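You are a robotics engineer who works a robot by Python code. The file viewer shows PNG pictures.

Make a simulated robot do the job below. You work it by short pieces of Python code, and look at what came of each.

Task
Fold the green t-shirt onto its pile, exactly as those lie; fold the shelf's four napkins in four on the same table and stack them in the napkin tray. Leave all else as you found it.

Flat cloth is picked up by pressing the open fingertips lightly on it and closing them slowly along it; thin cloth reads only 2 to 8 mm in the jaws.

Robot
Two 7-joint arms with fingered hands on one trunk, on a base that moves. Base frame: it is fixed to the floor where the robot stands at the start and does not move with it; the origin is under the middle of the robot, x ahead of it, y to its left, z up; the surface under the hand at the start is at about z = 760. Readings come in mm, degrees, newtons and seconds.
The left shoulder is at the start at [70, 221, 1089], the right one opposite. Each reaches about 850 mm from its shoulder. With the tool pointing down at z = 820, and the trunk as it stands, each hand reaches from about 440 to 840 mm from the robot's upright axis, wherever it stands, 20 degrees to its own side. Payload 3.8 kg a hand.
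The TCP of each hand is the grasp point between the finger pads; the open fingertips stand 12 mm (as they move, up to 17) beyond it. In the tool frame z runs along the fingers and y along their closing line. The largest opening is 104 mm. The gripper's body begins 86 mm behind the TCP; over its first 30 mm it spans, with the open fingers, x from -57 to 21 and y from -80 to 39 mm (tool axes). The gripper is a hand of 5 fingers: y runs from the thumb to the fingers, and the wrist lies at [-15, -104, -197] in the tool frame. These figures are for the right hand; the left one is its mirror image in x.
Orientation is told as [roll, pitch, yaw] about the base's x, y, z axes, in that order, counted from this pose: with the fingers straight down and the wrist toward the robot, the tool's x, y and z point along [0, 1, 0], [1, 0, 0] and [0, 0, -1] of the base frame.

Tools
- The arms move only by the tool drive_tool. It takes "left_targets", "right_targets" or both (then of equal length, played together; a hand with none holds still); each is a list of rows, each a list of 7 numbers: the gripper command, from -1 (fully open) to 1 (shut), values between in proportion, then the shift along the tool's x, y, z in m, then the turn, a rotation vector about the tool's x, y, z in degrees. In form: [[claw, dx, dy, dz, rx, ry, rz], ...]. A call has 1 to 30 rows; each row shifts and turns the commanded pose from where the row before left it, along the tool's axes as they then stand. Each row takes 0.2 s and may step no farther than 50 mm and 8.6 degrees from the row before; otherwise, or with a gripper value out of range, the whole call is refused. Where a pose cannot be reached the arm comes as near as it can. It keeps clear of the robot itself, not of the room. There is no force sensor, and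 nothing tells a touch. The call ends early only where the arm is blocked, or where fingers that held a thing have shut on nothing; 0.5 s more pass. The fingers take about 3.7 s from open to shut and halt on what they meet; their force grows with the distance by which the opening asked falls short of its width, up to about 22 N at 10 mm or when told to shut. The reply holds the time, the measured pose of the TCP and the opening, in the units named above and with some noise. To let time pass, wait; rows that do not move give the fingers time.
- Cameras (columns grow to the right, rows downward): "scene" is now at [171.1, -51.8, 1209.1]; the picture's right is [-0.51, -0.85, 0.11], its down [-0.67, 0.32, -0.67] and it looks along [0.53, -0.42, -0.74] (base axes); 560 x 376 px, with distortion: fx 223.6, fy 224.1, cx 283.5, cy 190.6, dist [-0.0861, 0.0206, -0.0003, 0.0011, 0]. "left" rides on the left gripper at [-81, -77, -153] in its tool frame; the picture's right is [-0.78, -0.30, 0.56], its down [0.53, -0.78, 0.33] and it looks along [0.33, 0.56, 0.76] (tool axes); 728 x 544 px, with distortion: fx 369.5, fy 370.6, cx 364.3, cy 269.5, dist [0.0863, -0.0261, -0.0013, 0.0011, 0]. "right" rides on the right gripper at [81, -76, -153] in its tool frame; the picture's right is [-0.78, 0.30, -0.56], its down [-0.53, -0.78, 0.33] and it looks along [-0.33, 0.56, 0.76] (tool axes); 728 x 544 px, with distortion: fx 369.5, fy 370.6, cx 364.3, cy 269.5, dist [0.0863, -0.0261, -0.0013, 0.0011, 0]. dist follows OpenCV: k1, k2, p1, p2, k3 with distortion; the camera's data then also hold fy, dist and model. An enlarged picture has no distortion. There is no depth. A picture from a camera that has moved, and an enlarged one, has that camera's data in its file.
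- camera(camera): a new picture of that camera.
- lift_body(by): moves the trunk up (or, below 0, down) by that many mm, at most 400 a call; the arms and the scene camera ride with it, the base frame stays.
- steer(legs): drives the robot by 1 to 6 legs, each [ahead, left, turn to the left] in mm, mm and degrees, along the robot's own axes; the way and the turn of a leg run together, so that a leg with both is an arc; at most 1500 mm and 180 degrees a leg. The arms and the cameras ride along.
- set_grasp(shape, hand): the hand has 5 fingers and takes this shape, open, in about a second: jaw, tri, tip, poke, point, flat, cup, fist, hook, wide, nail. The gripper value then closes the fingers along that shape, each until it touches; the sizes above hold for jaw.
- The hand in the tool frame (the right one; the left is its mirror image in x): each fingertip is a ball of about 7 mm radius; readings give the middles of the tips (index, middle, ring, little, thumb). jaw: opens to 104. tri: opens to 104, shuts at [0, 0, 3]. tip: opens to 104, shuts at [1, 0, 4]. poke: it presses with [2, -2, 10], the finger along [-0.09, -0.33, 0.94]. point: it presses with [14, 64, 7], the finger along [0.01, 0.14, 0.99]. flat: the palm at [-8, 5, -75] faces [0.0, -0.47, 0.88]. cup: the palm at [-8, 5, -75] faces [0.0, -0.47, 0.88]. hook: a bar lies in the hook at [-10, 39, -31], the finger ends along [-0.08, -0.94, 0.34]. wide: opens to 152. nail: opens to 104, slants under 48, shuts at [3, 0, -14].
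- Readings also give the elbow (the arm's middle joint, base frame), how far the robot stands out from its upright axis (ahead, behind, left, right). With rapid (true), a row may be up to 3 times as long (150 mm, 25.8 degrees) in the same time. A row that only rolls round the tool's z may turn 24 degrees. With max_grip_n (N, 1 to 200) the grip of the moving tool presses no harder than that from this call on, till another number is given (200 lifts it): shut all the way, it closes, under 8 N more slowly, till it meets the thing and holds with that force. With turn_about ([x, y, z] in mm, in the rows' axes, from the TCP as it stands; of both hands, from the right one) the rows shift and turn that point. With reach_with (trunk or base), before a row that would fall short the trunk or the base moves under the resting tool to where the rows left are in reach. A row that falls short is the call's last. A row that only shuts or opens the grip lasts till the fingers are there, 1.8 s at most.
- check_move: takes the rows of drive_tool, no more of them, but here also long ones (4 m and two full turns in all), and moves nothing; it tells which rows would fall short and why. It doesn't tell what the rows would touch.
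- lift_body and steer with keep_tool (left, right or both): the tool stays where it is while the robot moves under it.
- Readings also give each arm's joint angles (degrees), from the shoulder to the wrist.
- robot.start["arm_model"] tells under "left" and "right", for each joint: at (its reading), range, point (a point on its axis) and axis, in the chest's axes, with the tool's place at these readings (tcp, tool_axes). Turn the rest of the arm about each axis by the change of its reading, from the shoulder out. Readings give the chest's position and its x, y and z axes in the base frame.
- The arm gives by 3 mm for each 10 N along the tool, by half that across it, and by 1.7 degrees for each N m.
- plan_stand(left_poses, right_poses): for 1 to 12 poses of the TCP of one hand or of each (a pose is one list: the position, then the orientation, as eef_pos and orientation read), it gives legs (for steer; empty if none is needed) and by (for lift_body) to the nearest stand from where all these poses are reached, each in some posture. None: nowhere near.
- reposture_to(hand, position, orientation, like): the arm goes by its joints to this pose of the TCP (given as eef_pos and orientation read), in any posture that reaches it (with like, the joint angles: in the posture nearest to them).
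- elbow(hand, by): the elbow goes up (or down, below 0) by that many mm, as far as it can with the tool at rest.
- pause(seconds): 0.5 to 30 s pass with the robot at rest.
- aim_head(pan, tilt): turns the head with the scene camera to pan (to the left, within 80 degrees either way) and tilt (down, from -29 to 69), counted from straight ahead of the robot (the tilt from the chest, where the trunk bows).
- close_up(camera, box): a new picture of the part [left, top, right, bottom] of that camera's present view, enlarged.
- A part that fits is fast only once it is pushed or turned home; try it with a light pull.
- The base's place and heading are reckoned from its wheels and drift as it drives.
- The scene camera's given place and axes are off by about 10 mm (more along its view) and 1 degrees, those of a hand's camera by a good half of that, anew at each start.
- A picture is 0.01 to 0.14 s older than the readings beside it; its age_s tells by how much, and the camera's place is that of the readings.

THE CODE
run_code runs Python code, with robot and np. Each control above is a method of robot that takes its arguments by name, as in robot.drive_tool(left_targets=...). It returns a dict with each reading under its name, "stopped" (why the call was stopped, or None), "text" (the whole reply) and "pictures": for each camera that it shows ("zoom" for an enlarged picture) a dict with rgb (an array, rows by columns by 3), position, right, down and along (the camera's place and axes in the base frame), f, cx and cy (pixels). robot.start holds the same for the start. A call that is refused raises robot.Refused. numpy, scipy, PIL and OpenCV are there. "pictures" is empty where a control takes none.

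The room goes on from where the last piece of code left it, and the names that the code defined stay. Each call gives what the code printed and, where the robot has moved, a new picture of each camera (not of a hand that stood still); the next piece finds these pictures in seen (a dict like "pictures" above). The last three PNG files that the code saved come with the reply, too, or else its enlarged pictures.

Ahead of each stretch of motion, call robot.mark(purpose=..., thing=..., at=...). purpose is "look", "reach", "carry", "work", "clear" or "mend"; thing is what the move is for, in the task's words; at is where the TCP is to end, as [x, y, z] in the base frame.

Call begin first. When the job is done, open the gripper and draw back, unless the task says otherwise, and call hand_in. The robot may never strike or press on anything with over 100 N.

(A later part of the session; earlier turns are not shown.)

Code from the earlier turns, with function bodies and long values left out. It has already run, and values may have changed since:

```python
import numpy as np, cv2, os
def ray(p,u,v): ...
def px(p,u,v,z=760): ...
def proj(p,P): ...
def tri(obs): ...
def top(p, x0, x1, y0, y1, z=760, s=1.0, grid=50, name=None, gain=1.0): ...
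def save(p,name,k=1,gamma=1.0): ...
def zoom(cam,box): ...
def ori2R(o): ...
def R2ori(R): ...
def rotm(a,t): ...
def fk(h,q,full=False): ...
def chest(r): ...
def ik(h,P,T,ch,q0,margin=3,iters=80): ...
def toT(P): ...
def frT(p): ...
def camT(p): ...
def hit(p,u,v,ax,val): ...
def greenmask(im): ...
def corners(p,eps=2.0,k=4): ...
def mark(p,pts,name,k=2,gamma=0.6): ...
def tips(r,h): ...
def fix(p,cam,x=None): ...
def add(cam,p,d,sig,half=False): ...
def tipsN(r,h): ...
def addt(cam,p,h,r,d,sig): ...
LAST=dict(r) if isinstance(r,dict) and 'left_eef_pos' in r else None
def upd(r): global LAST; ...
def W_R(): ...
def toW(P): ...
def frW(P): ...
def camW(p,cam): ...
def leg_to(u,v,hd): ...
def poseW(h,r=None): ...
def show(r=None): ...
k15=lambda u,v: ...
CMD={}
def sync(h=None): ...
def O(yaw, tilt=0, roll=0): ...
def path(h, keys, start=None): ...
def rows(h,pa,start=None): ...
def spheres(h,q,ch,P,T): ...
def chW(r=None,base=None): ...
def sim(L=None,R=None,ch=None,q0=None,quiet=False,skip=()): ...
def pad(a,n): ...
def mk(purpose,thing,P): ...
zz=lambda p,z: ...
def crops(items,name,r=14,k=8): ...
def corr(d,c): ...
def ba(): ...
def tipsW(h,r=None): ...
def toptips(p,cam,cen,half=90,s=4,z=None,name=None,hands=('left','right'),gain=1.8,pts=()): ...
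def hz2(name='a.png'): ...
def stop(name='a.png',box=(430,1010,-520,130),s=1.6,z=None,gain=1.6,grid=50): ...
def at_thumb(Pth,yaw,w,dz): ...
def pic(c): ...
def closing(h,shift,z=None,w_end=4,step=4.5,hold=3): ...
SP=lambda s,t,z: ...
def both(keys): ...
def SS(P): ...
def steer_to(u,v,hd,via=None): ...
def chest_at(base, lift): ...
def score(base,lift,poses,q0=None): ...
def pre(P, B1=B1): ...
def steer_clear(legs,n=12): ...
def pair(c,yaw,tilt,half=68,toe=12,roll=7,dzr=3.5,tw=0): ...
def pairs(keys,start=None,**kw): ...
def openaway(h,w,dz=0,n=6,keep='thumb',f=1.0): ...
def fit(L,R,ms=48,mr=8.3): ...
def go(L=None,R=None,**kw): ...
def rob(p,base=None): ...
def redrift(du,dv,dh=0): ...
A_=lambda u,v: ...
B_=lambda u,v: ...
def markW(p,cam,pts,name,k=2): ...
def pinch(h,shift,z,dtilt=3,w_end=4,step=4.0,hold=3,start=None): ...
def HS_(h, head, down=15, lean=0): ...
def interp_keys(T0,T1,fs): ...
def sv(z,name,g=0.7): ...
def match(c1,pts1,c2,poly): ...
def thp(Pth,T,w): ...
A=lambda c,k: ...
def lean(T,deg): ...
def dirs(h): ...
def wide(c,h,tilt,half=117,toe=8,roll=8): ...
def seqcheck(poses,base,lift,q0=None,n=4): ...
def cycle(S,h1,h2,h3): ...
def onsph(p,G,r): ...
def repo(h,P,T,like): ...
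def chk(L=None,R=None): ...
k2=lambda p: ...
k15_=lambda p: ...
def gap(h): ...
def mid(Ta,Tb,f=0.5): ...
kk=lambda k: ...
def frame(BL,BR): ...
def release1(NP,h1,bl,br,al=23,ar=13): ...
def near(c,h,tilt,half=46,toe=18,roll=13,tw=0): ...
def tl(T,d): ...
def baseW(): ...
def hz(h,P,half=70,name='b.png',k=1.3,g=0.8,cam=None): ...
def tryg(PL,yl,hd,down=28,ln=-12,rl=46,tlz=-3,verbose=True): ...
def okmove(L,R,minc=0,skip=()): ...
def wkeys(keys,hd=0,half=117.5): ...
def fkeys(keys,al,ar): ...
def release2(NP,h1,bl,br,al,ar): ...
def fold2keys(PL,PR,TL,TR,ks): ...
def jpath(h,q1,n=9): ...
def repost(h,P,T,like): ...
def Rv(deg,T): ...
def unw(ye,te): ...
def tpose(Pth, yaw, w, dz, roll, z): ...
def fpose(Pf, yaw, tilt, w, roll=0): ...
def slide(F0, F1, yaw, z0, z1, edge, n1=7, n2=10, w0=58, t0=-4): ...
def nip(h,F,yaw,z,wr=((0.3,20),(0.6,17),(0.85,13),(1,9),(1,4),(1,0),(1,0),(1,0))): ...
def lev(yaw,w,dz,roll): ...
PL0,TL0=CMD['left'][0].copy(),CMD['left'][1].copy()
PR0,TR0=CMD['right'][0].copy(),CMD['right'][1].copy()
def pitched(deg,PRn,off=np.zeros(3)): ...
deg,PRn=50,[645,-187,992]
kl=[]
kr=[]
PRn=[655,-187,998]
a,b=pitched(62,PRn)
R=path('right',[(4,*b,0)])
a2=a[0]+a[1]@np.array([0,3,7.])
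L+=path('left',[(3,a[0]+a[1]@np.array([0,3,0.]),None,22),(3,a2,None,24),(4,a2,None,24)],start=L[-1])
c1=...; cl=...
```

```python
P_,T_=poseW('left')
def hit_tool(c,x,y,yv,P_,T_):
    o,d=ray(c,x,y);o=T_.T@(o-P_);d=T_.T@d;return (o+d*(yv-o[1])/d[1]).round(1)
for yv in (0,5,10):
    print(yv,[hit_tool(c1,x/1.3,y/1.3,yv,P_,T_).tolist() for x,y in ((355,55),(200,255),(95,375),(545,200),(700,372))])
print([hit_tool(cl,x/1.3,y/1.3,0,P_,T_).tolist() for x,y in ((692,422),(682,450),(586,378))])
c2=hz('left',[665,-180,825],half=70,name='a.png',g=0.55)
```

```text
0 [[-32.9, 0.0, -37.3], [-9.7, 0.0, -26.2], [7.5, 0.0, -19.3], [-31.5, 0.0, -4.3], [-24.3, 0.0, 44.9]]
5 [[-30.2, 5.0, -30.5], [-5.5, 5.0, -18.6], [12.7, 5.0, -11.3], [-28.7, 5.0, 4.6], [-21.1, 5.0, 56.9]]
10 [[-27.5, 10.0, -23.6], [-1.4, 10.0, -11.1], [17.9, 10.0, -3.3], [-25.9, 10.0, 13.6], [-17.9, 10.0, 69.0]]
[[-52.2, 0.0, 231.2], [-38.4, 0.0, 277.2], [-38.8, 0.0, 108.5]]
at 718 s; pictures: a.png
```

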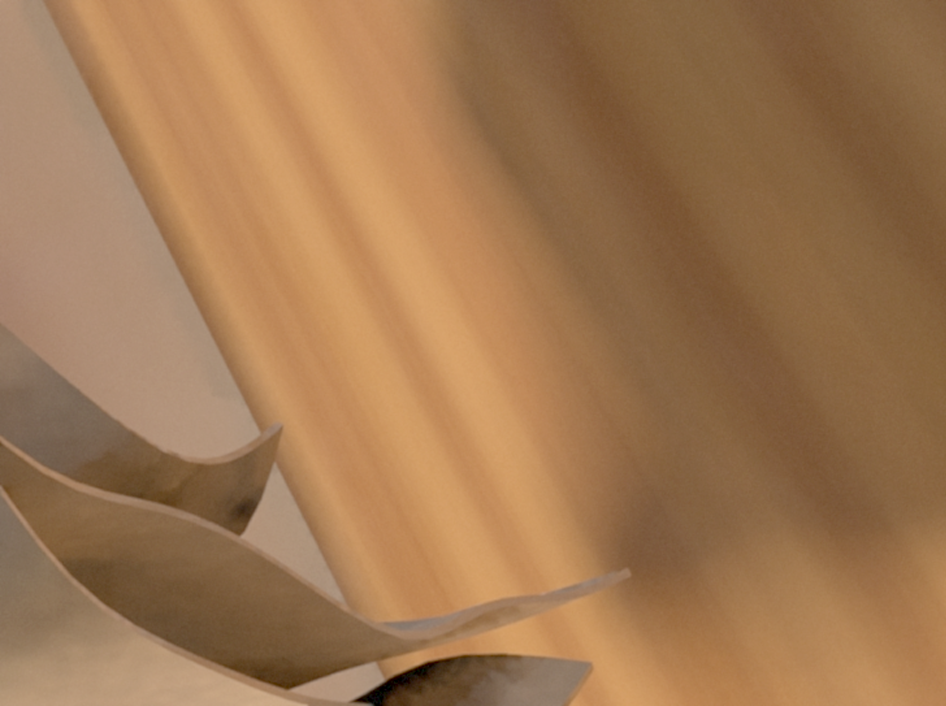

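```python
Pc,Tc=CMD['left'][0].copy(),CMD['left'][1].copy()
L=path('left',[(5,Pc+Tc@np.array([0,-2,1.]),None,3),(3,None,None,0)])
R=path('right',[(8,None,None,0)])
kl=[];kr=[];off=TL0@np.array([0,0,12.])
for f,n in ((0.85,3),(0.5,3),(0.15,3),(0,3)):
    PRx=np.array([600,-187,925.])+(np.array(PRn)-[600,-187,925.])*min(1,f*1.25)
    a,b=pitched(62*f,PRx,off*(0.7+0.3*(1-f)));kl.append((n,*a,0));kr.append((n,*b,0))
L+=path('left',kl,start=L[-1]);R+=path('right',kr,start=R[-1]);L+=[L[-1]]*2;R+=[R[-1]]*2
if okmove(L,R,minc=0):
    r=go(L,R)
    print(gap('left'),gap('right'),np.array(LAST['left_fingertips']))
    cz=hz('scene',[510,-185,835],half=62,name='a.png',k=2,g=0.7)
    cl=hz('left',[495,-185,830],half=230,name='b.png');cr=hz('right',[560,-185,830],half=260,name='c.png')
```

```text
ik {'left': (np.float64(0.1), 7), 'right': (np.float64(0.3), 18)} near {'arms': (13, 9, 'hand3', 'hand6')} {'left': [86, 31, -75, 106, 89, -61, -18], 'right': [72, 32, -47, 86, 94, -86, -47]}
22 ['every row is in reach']
left at [ 510.3 -186.3  910.6] off [-0.2 -0.1  0.1] 0.3 w 3.0
right at [ 599.6 -186.9  925.4] off [-0.4  0.1  0.4] 0.3 w 6.8
[13.8 15.7] [15.5 19.1] [[ -6.7   9.4   3.8]
 [ 11.2   7.7   4. ]
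 [ 27.8   3.6   1.4]
 [ 43.5   4.6 -12.2]
 [ -0.3  -2.2   0. ]]
at 723 s; pictures: scene, right, left, a.png, b.png, c.png
```

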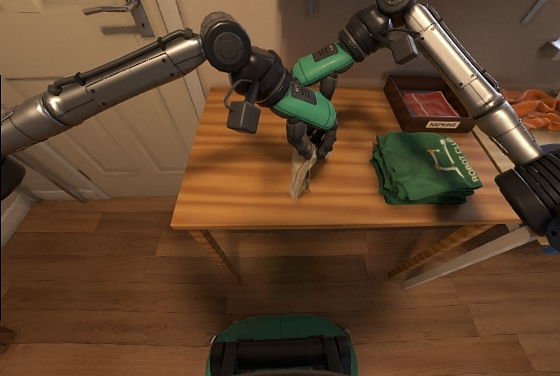

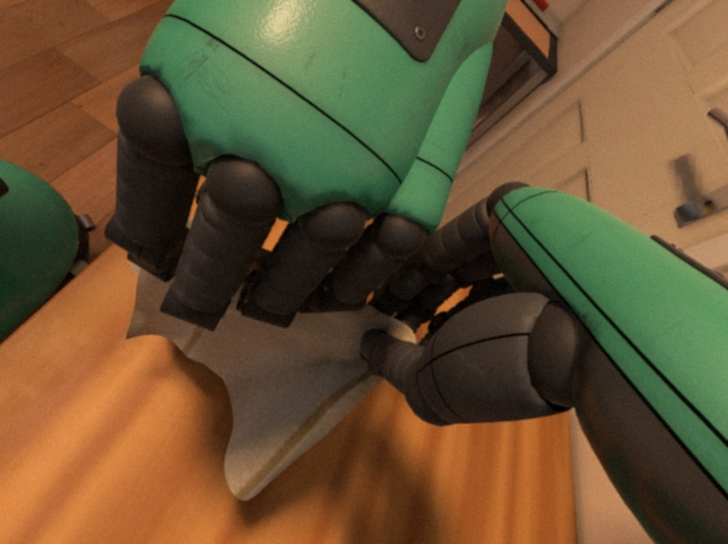

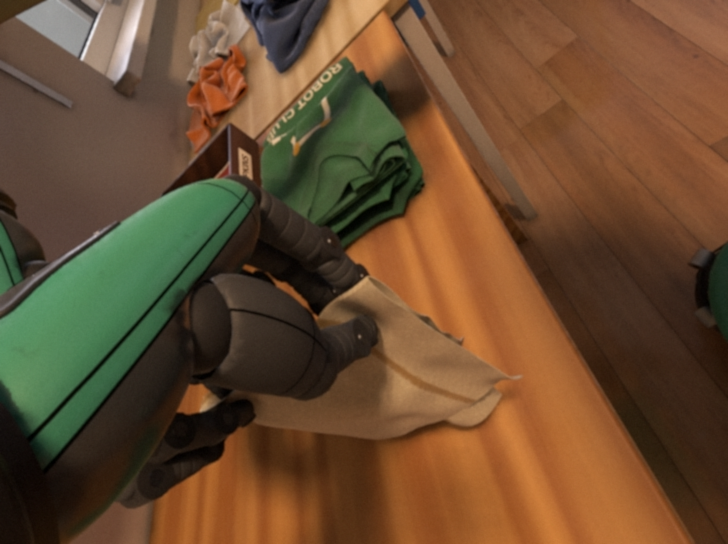

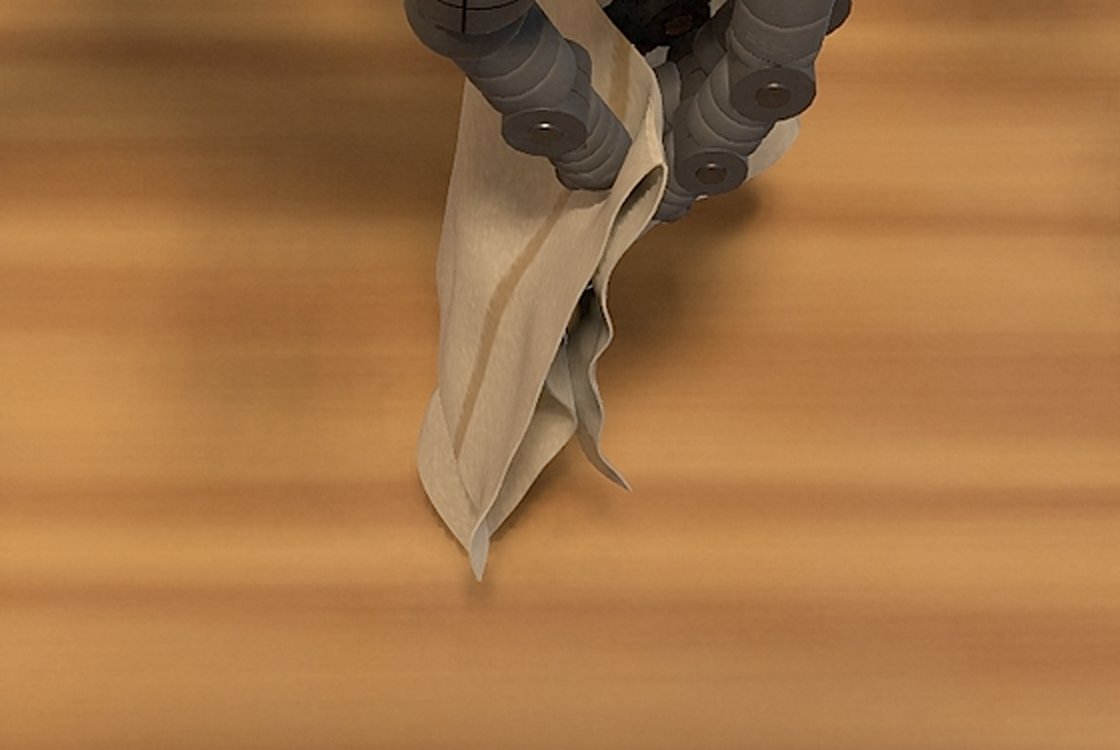

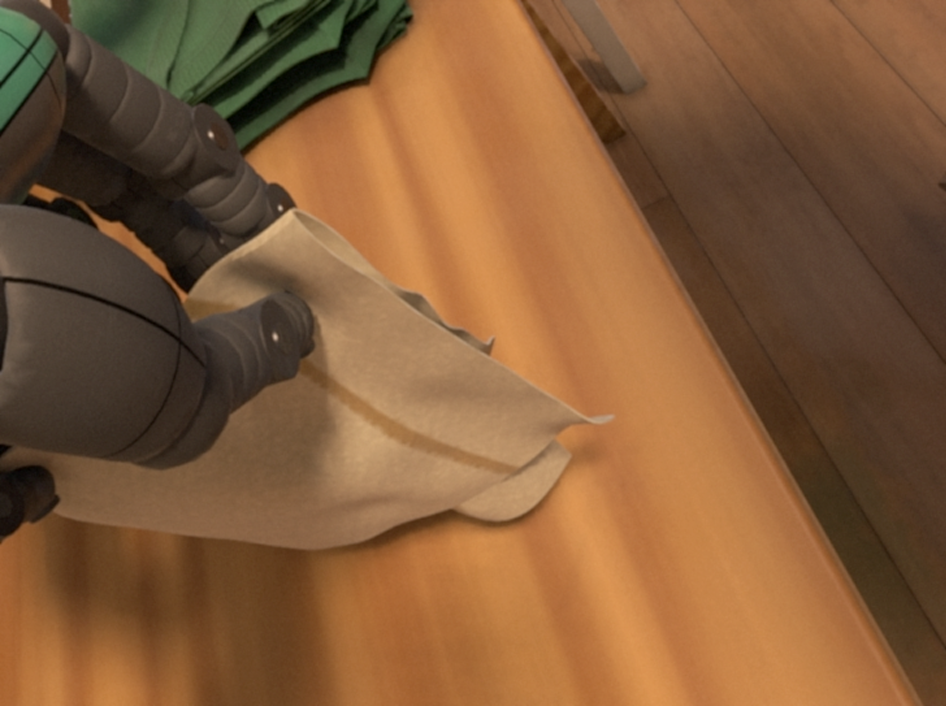

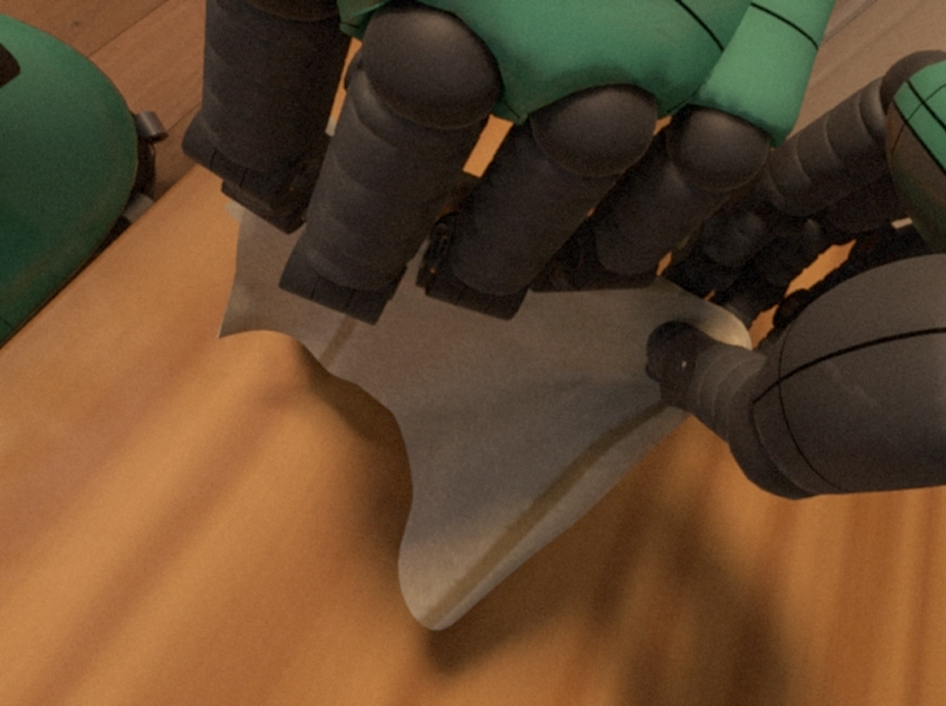

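```python
Pr,Tr=CMD['right'][0].copy(),CMD['right'][1].copy();Pl,Tl=CMD['left'][0].copy(),CMD['left'][1].copy()
R=path('right',[(3,None,None,22),(2,Pr+[8,-12,28],None,26),(4,[610,-290,950],mid(Tr,O(45,5,0),0.6),36),(5,[600,-350,915],O(40,5,0),45)])
L=path('left',[(6,None,None,0),(5,[515,-172,1000],None,0),(5,[515,-160,1085],O(-80,3,0),0),(3,None,None,0)])
if okmove(L,R,minc=0):
    mk('mend','beige napkin',L[-1][0])
    r=go(L,R)
    print(gap('left'))
    cz=hz('scene',[515,-160,920],half=130,name='a.png',k=2,g=0.7)
```

```text
ik {'left': (np.float64(0.1), 6), 'right': (np.float64(0.0), 18)} near {'arms': (15, 0, 'hand3', 'hand5')} {'left': [103, 31, -64, 101, 102, -76, -7], 'right': [53, 65, -35, 111, 80, -64, -5]}
19 ['every row is in reach']
left at [ 514.9 -160.1 1085.2] off [-0.1 -0.1  0.2] 0.2 w 3.0
right at [ 599.7 -350.2  915.4] off [-0.3 -0.2  0.4] 0.1 w 45.2
[13.8 15.7]
at 728 s; pictures: scene, right, left, a.png
```

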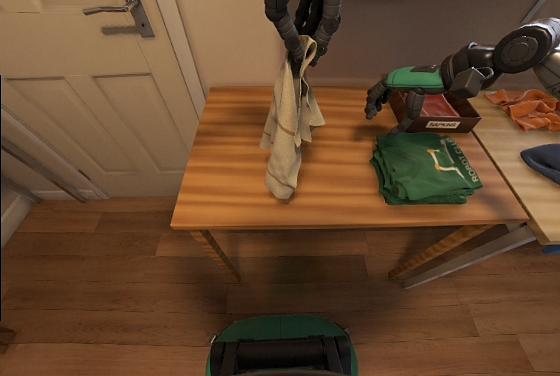

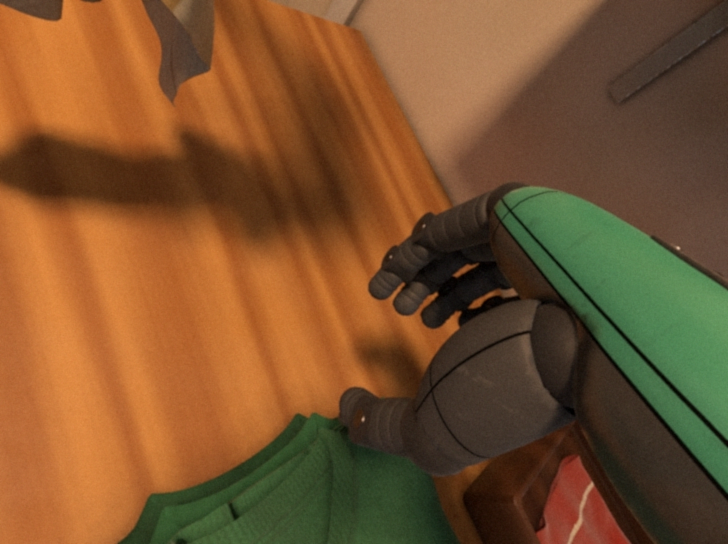

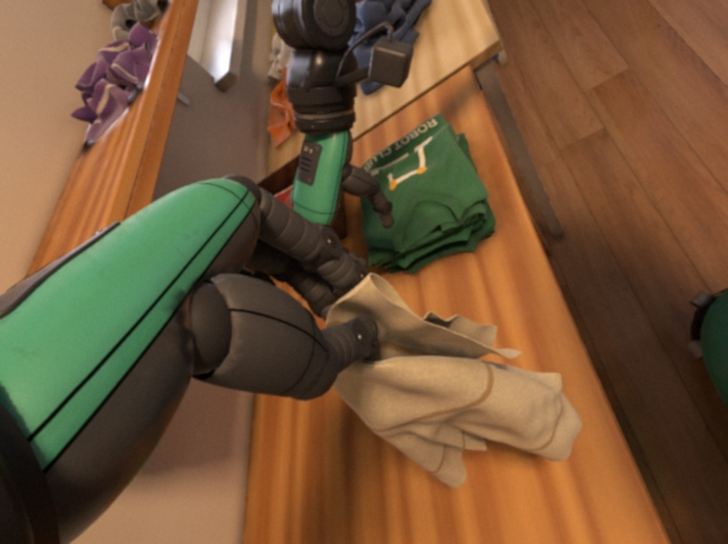

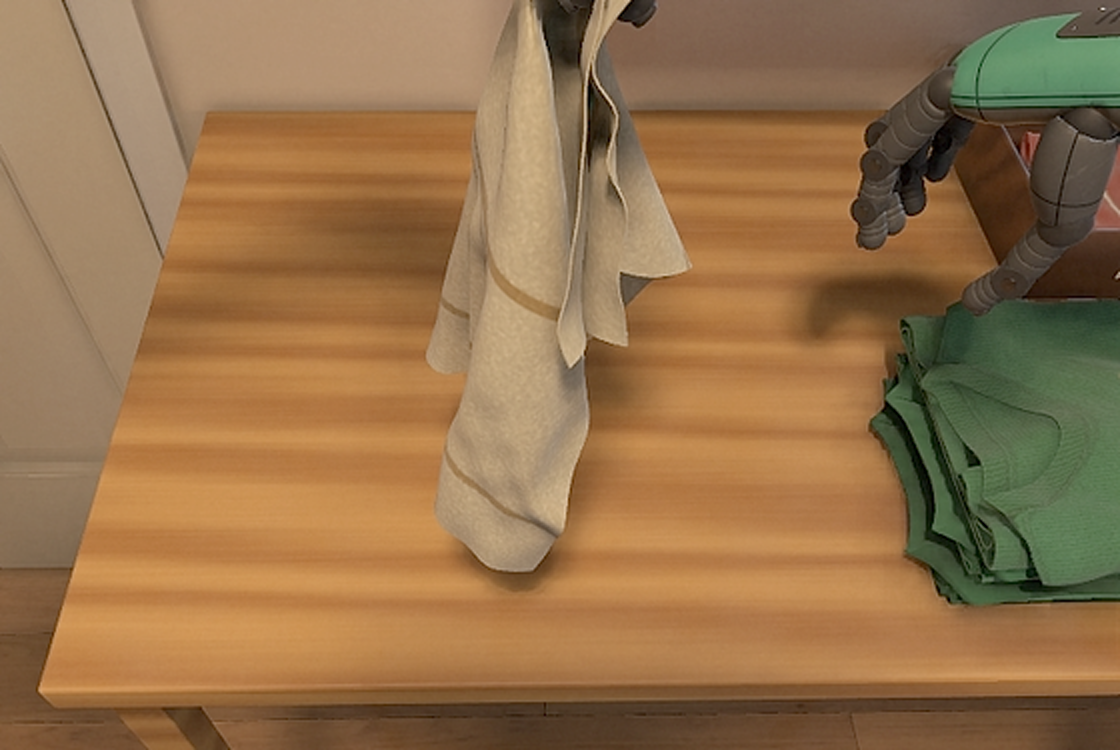

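```python
TW=HS_('right',62,22,-10)
L=path('left',[(10,[600,-125,1092],O(-25,8,-3),0),(8,None,None,0)])
R=path('right',[(5,[570,-335,950],mid(CMD['right'][1],TW,0.45),35),(7,[535,-275,975],TW,28)])
if okmove(L,R,minc=0):
    mk('mend','beige napkin',R[-1][0])
    r=go(L,R)
    cz=hz('scene',[590,-140,960],half=110,name='a.png',k=2,g=0.7)
    cr=hz('right',[585,-160,960],half=200,name='b.png',g=0.7)
```

```text
ik {'left': (np.float64(0.0), 17), 'right': (np.float64(11.6), 11)} near {} {'left': [110, 34, -73, 105, 72, -77, 49], 'right': [95, 93, -106, 141, -21, -23, 169]}
18 ['every row is in reach']
left at [ 599.8 -125.1 1092.5] off [-0.2 -0.1  0.5] 0.3 w 2.8
right at [ 536.2 -275.3  974.6] off [ 1.2 -0.3 -0.4] 0.2 w 28.0
at 734 s; pictures: scene, right, left, a.png, b.png
```

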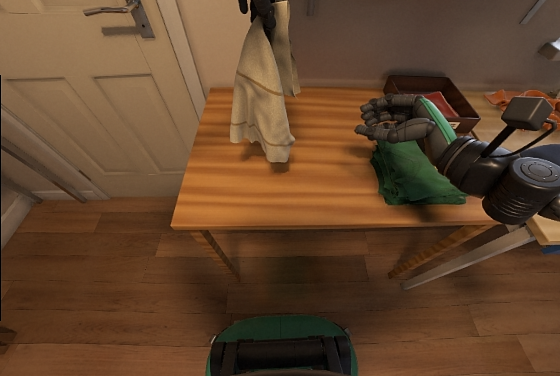

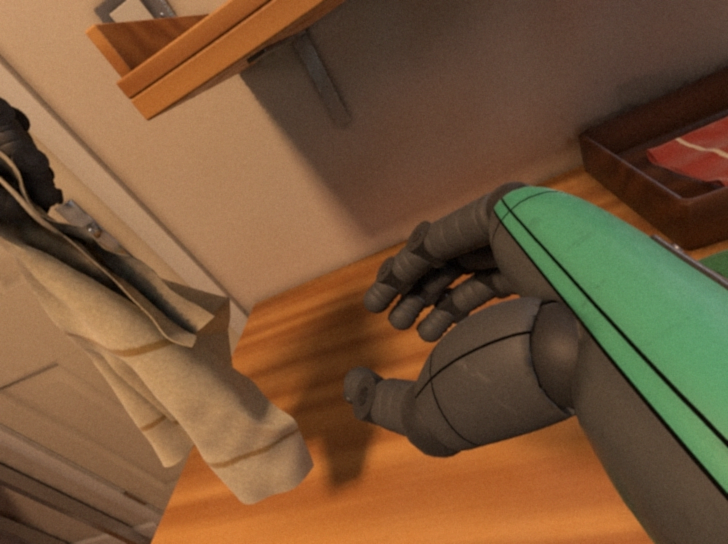

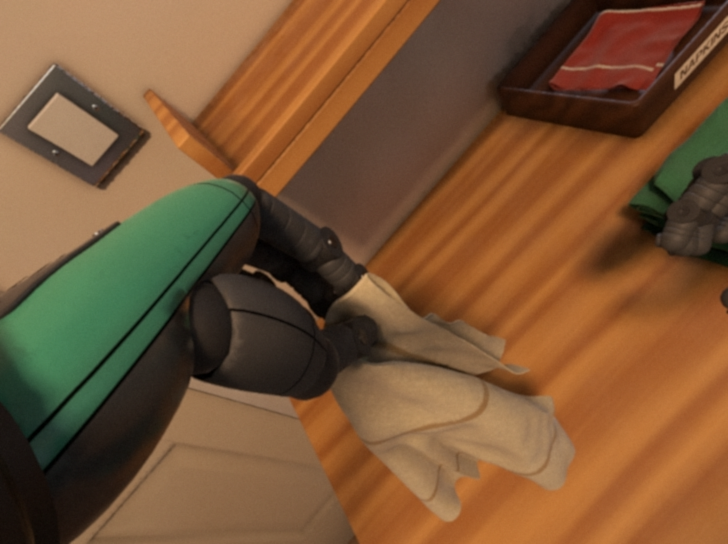

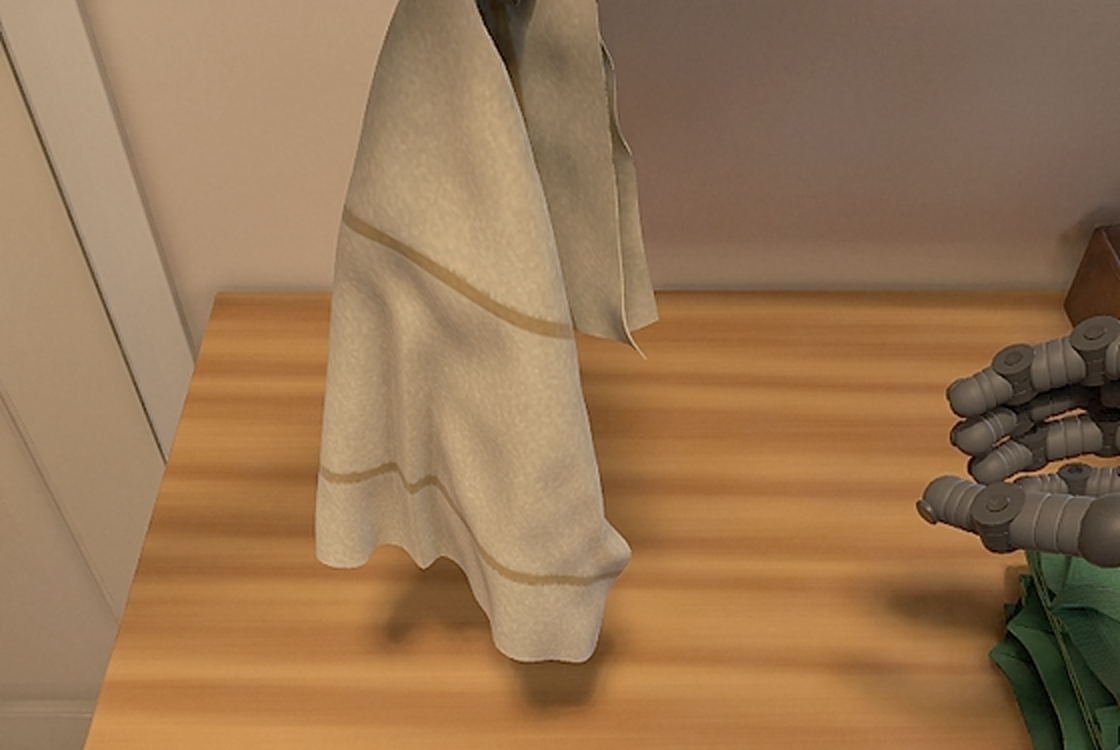

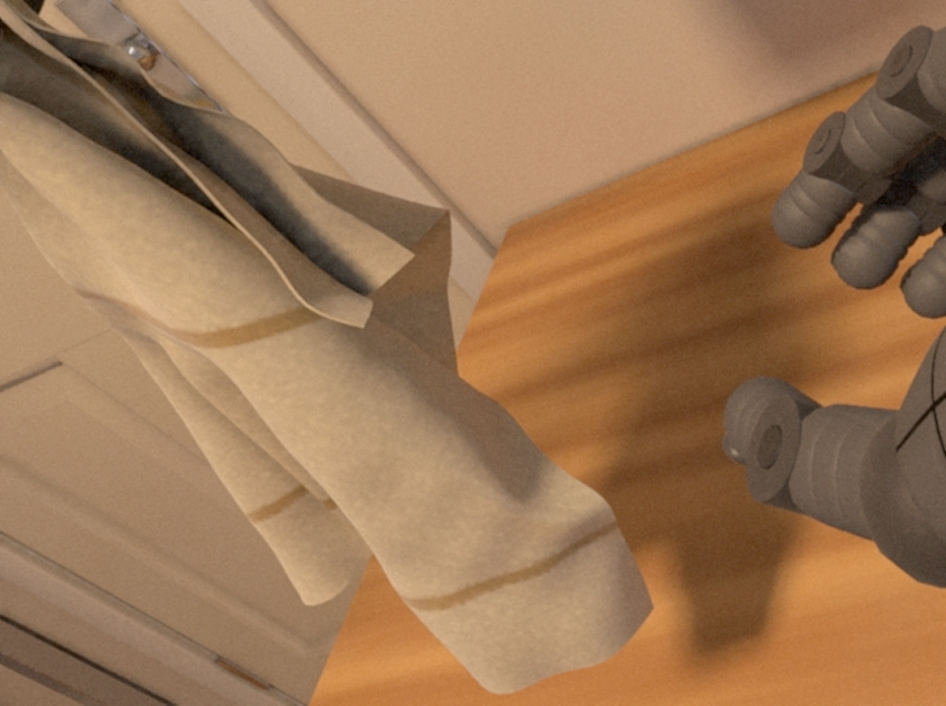

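```python
print(LAST['right_joint angles'],LAST['left_joint angles'],LAST['right_elbow'])
cl=hz('left',[590,-160,960],half=90,name='c.png',g=0.7)
print('TLc',tri([(cz,646/2,359/2),(cr,364/1.3,327/1.3)]),'TRc',tri([(cz,658/2,321/2),(cr,414/1.3,256/1.3)]))
c2=hz('scene',[590,-160,975],half=42,name='a.png',k=2,g=0.7);c3=hz('right',[590,-160,975],half=90,name='b.png',g=0.7)
```

```text
[76.4, 93.4, -87.8, 143.8, -18.9, -27.1, 166.6] [109.8, 34.4, -73.1, 105.6, 72.0, -76.5, 48.8] [-56.1, -659.9, 1106.0]
TLc (array([ 564. , -166.1,  994. ]), [1.1, 1.1]) TRc (array([ 585.9, -172.2,  994.3]), [1.5, 1.5])
at 734 s; pictures: c.png, a.png, b.png
```

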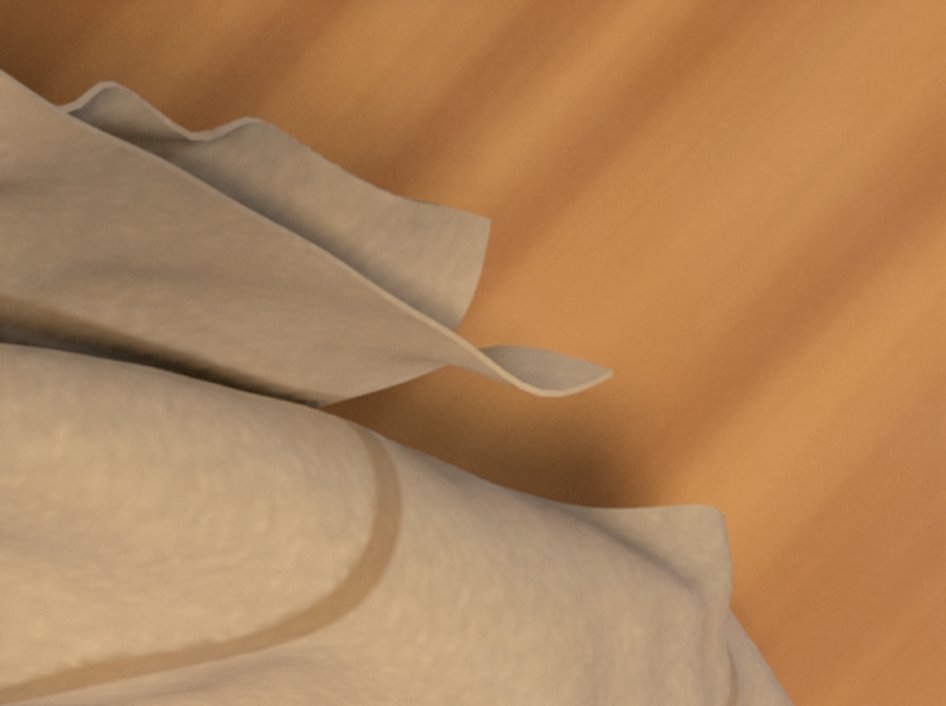

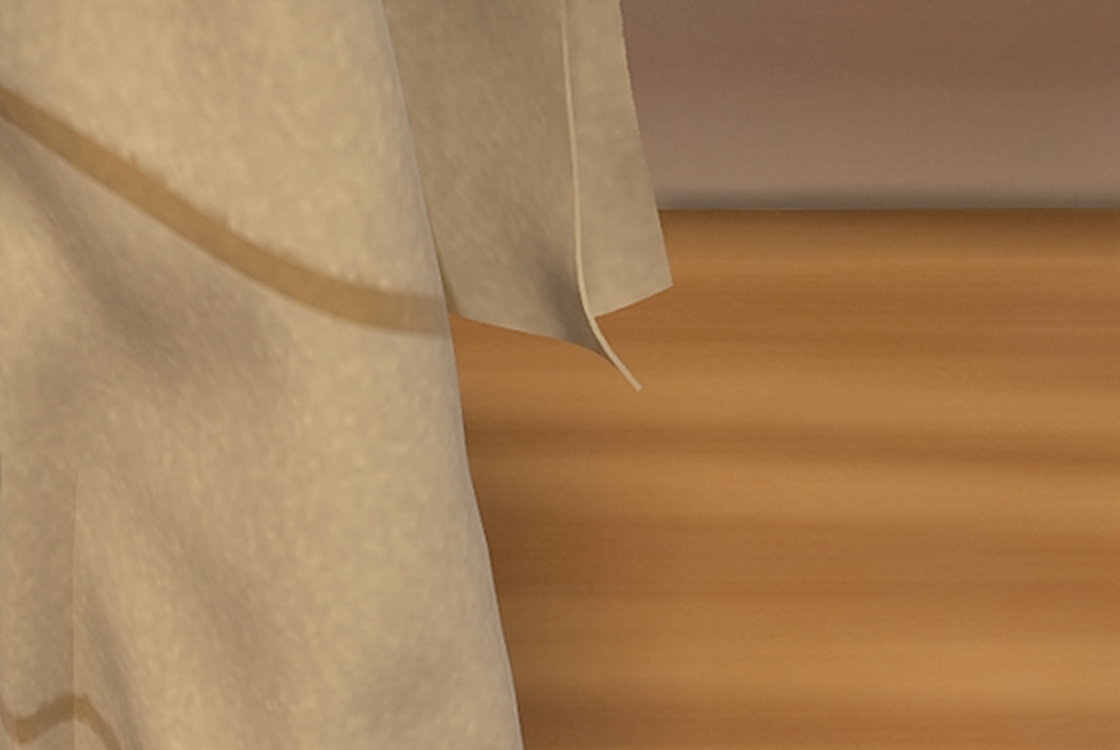

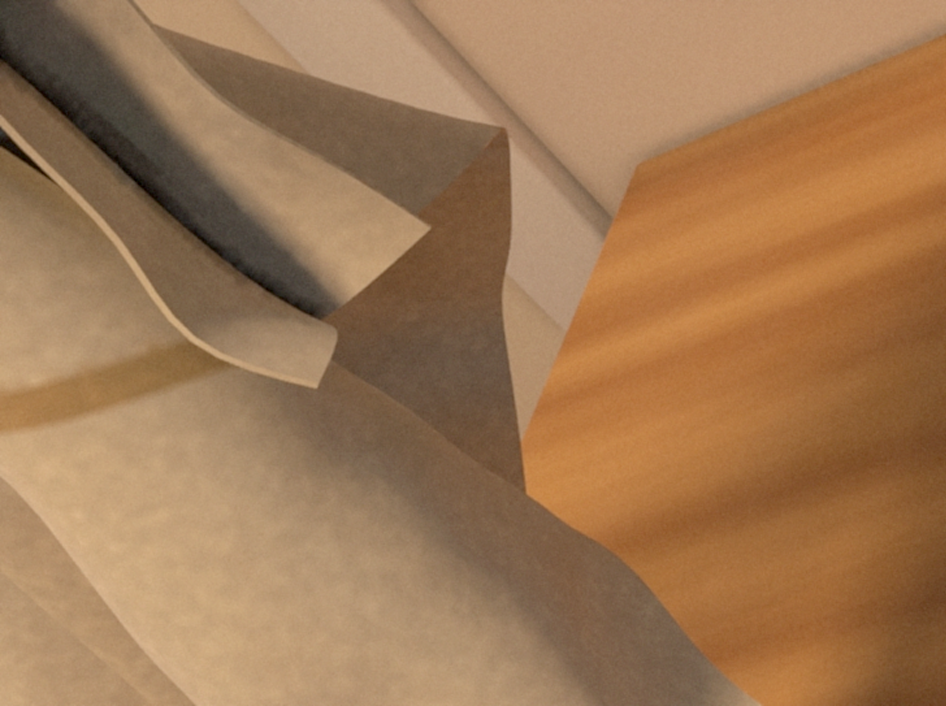

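```python
def edge_dir(obs):
    N=[]
    for c,a,b in obs:
        o,d1=ray(c,*a);o,d2=ray(c,*b);n=np.cross(d1,d2);N.append(n/np.linalg.norm(n))
    u,s,vt=np.linalg.svd(np.array(N));d=vt[-1]
    c,a,b=obs[0];o,d1=ray(c,*a);o,d2=ray(c,*b)
    if d@(d2/np.linalg.norm(d2)-d1/np.linalg.norm(d1))<0: d=-d
    return d.round(2),s.round(2)
S=lambda x,y:(x/2,y/2);H=lambda x,y:(x/1.3,y/1.3)
C=tri([(c2,*S(672,286)),(c3,*H(429,228)),(cl,*H(491,219))]);print(C)
print('side',edge_dir([(c2,S(672,286),S(597,318)),(c3,H(429,228),H(328,318)),(cl,H(491,219),H(468,305))]))
print('top',edge_dir([(c2,S(672,286),S(635,100)),(c3,H(429,228),H(230,105)),(cl,H(491,219),H(380,188))]))
print('TLc',tri([(c2,*S(639,389)),(c3,*H(318,387)),(cl,*H(612,373))]))
print('TL side',edge_dir([(c2,S(590,345),S(450,315)),(cl,H(450,365),H(322,404))]))
print('lobe',hit(c3,*H(502,127),2,985),hit(c3,*H(502,127),2,970))
```

```text
(array([ 586. , -172.3,  994.4]), [1.4, 1.6, 0.3])
side (array([-0.36,  0.92, -0.16]), array([1.62, 0.61, 0.01]))
top (array([-0.06,  0.25,  0.97]), array([1.65, 0.54, 0.  ]))
TLc (array([ 563.9, -165.9,  993.9]), [1.1, 1.2, 0.2])
TL side (array([ 0.6 ,  0.78, -0.18]), array([1.34, 0.44]))
lobe [ 626. -159.  985.] [ 657. -134.  970.]
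at 734 s; pictures: none, as the robot has not moved
```

```python
TG=HS_('right',92,16,0)
R=path('right',[(6,[588,-222,1012],TG,18),(3,[591.5,-186,1012],TG,18),(4,[590.5,-158.5,1008.5],TG,18)])
if okmove(None,R,minc=0):
    r=go(None,R)
    print(tipsW('right').round(),LAST['right_joint angles'])
    c2=hz('scene',[590,-165,1000],half=42,name='a.png',k=2,g=0.7);c3=hz('right',[583,-160,1005],half=110,name='b.png',g=0.7);cl=hz('left',[585,-165,1000],half=100,name='c.png',g=0.7)
```

```text
ik {'left': (0, 0), 'right': (np.float64(0.2), 4)} near {} {'left': [110, 34, -73, 106, 72, -76, 49], 'right': [112, 64, -114, 119, 54, 1, 114]}
13 ['every row is in reach']
right at [ 590.9 -158.7 1008.5] off [ 0.4 -0.2  0. ] 0.2 w 16.4
[[ 607. -152. 1014.]
 [ 606. -157.  997.]
 [ 608. -166.  982.]
 [ 611. -181.  970.]
 [ 574. -157. 1008.]] [110.9, 64.7, -112.3, 118.6, 53.8, 1.0, 113.9]
at 737 s; pictures: scene, right, a.png, b.png, c.png
```

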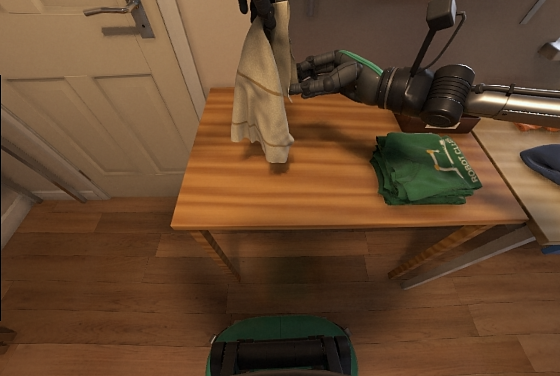

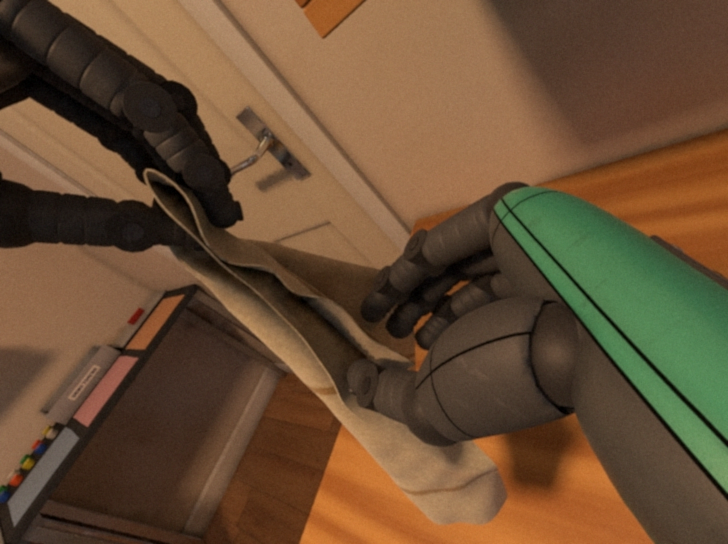

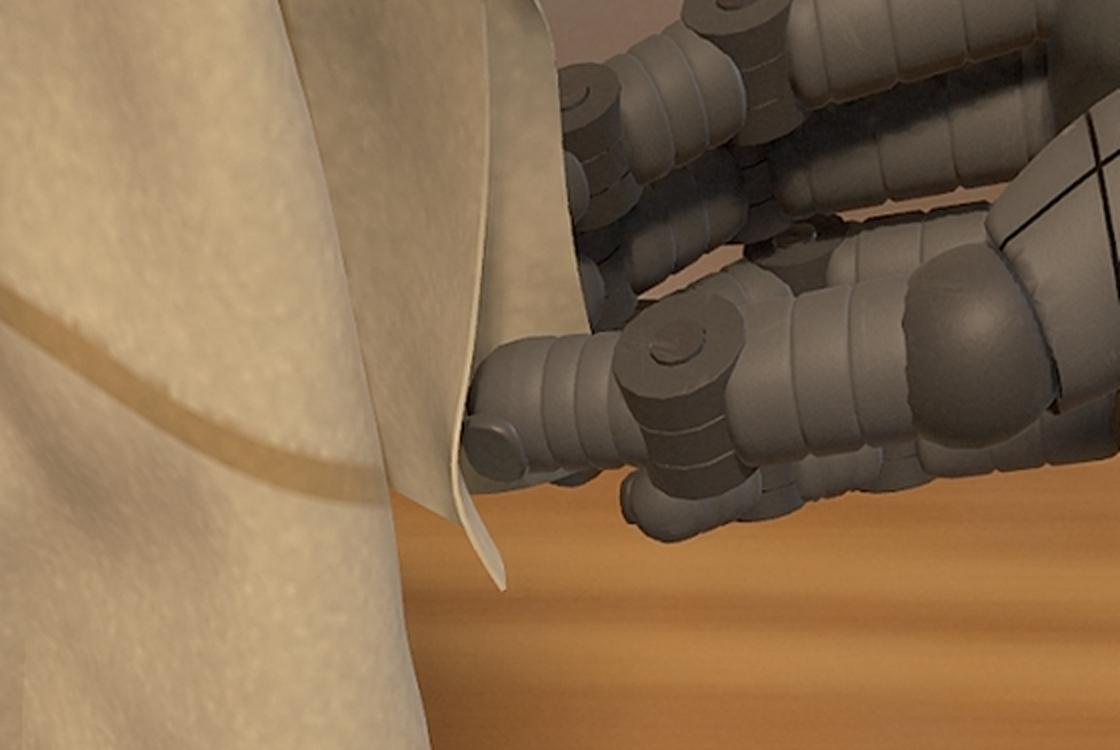

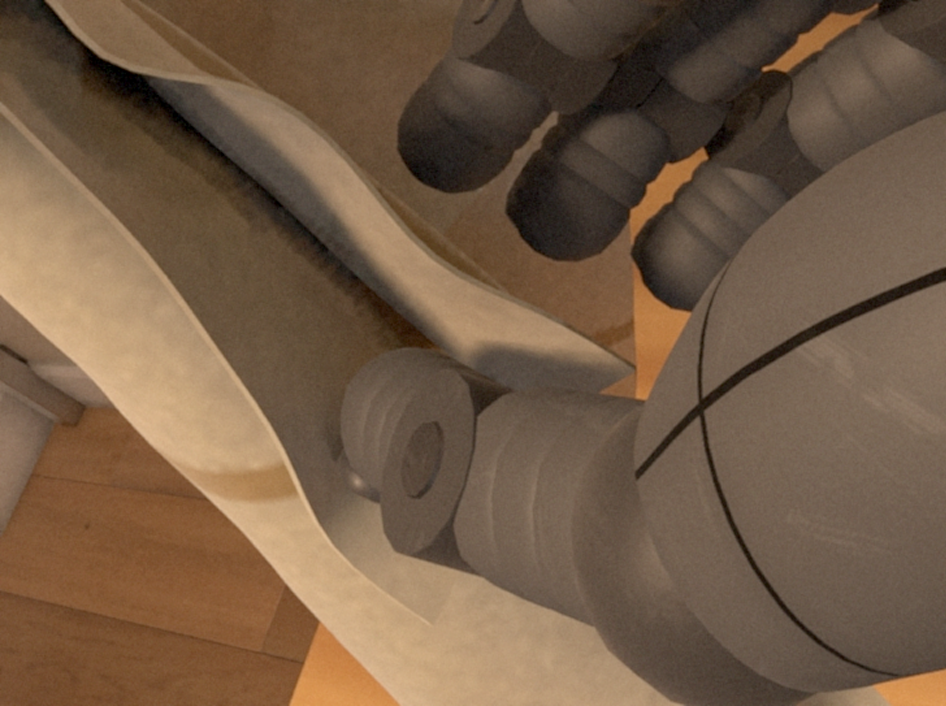

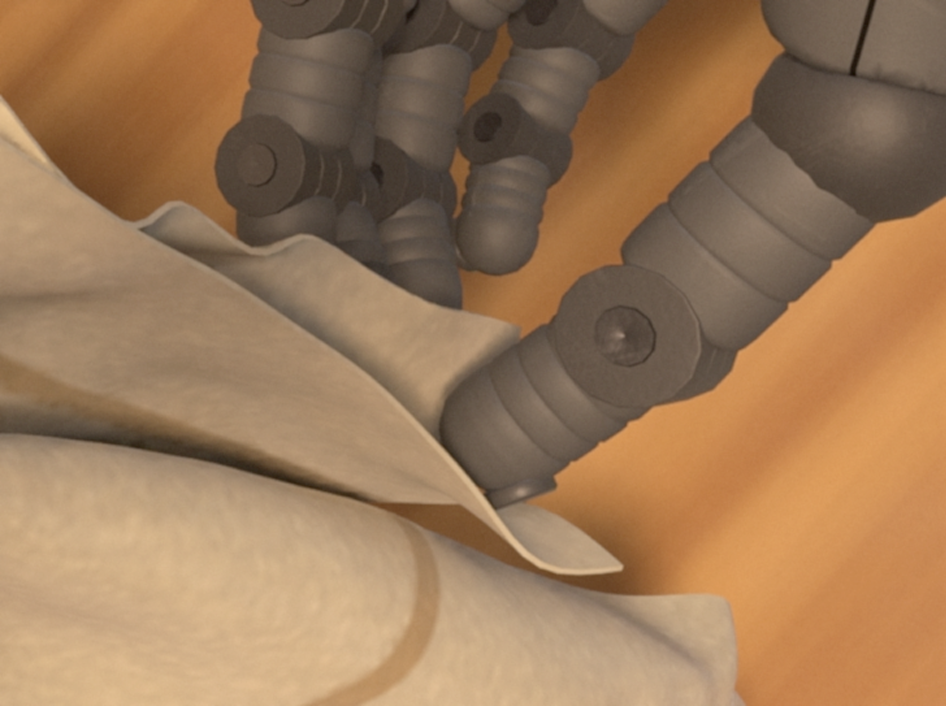

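```python
R=path('right',[(4,[585.5,-158,1009.5],None,3),(3,None,None,0)])
R+=path('right',[(3,[590,-185,1018],None,0)],start=R[-1])
r=go(None,R,max_grip_n=15)
print(gap('right'),np.array(LAST['right_fingertips']))
c3=hz('right',CMD['right'][0],half=160,name='b.png',g=0.7);cl=hz('left',[585,-175,1010],half=120,name='c.png',g=0.7)
```

```text
right at [ 590.  -185.1 1019.3] off [-0.  -0.1  1.3] 0.2 w 0.0
[10.1 14.2] [[  1.9   3.1   4.5]
 [-11.6   1.8   4.6]
 [-28.6  -0.5   0.1]
 [-42.5   2.3 -12. ]
 [ -0.3  -6.7   5.2]]
at 741 s; pictures: scene, right, b.png, c.png
```

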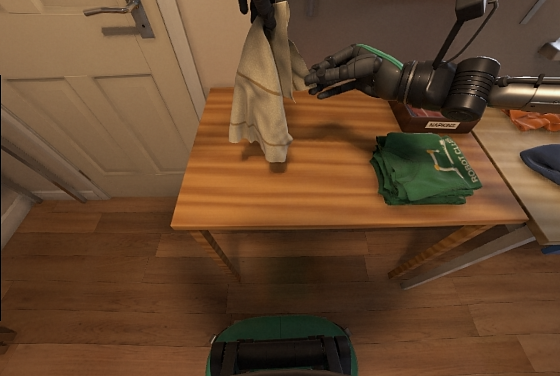

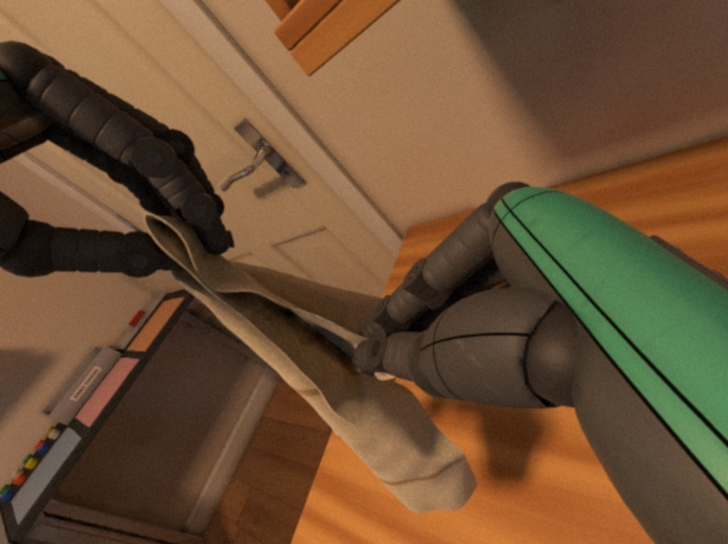

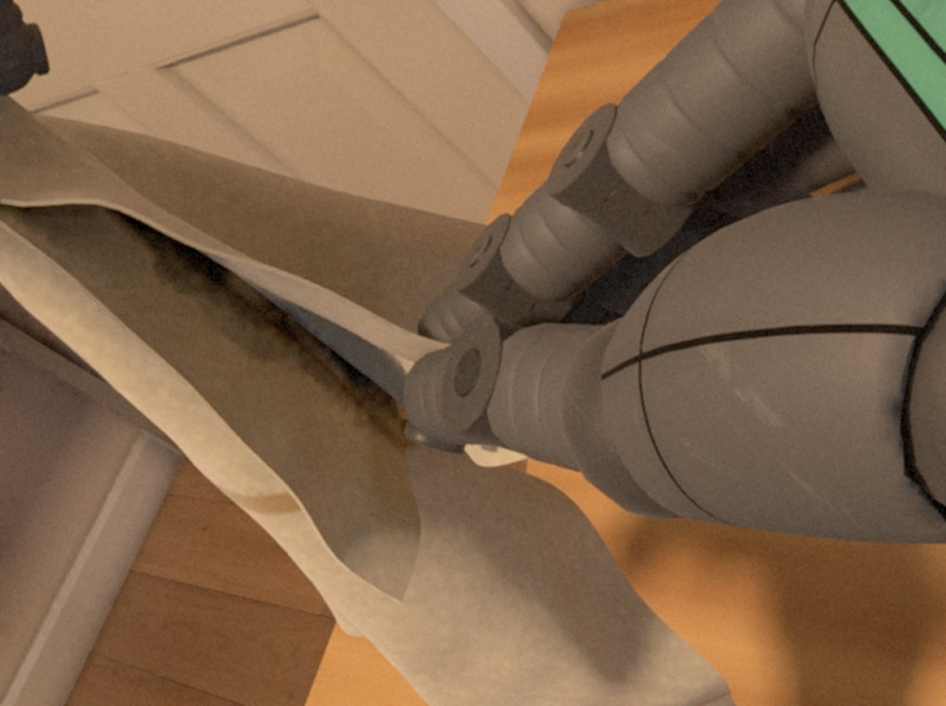

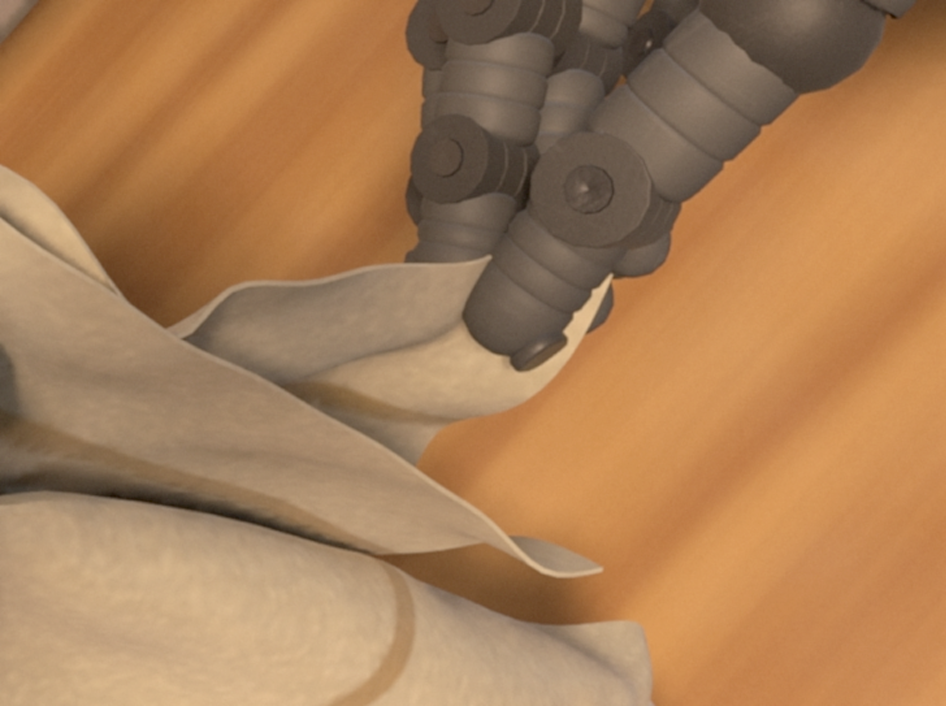

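```python
Pl,Tl=CMD['left'][0].copy(),CMD['left'][1].copy()
TU=O(14,22,12);TWL=HS_('left',-72,20,0)
R=path('right',[(4,[594,-210,1055],mid(CMD['right'][1],TU,0.45),0),(5,[600,-218,1100],TU,0),(3,None,None,0),(6,[610,-200,1165],O(10,25,4),0),(10,None,None,0)])
L=path('left',[(9,Pl+[0,0,0],None,0),(3,None,None,26),(3,Pl+[-6,50,10],None,28),(6,[570,10,1010],mid(Tl,TWL,0.5),28),(7,[555,-25,925],TWL,28)])
if okmove(L,R,minc=0):
    mk('mend','beige napkin',L[-1][0])
    r=go(L,R)
    print(gap('right'),LAST['right_joint angles'],LAST['left_joint angles'])
    cz=hz('scene',[610,-180,930],half=120,name='a.png',k=2,g=0.7)
    cl=hz('left',[605,-170,910],half=200,name='b.png',g=0.7)
```

```text
ik {'left': (np.float64(0.2), 26), 'right': (np.float64(100.0), 17)} near {'arms': (15, 11, 'hand10', 'hand10')} {'left': [51, 77, -65, 134, -8, -24, 156], 'right': [167, 40, -144, 102, -26, 22, 169]}
28 ['right hand would fall short: row 3, 4, 5, 6, 7, 8, 9, 13, 14, 15, 16, 17, 18 (row 3: joint 3, 7 at its end (1 is at the shoulder); short by 7.0 mm and 4.0 degrees; another posture of the arm reaches the last pose; with reach_with the robot looks for a place from which the rows are in reach)']
NOT RUN
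at 741 s; pictures: scene
```

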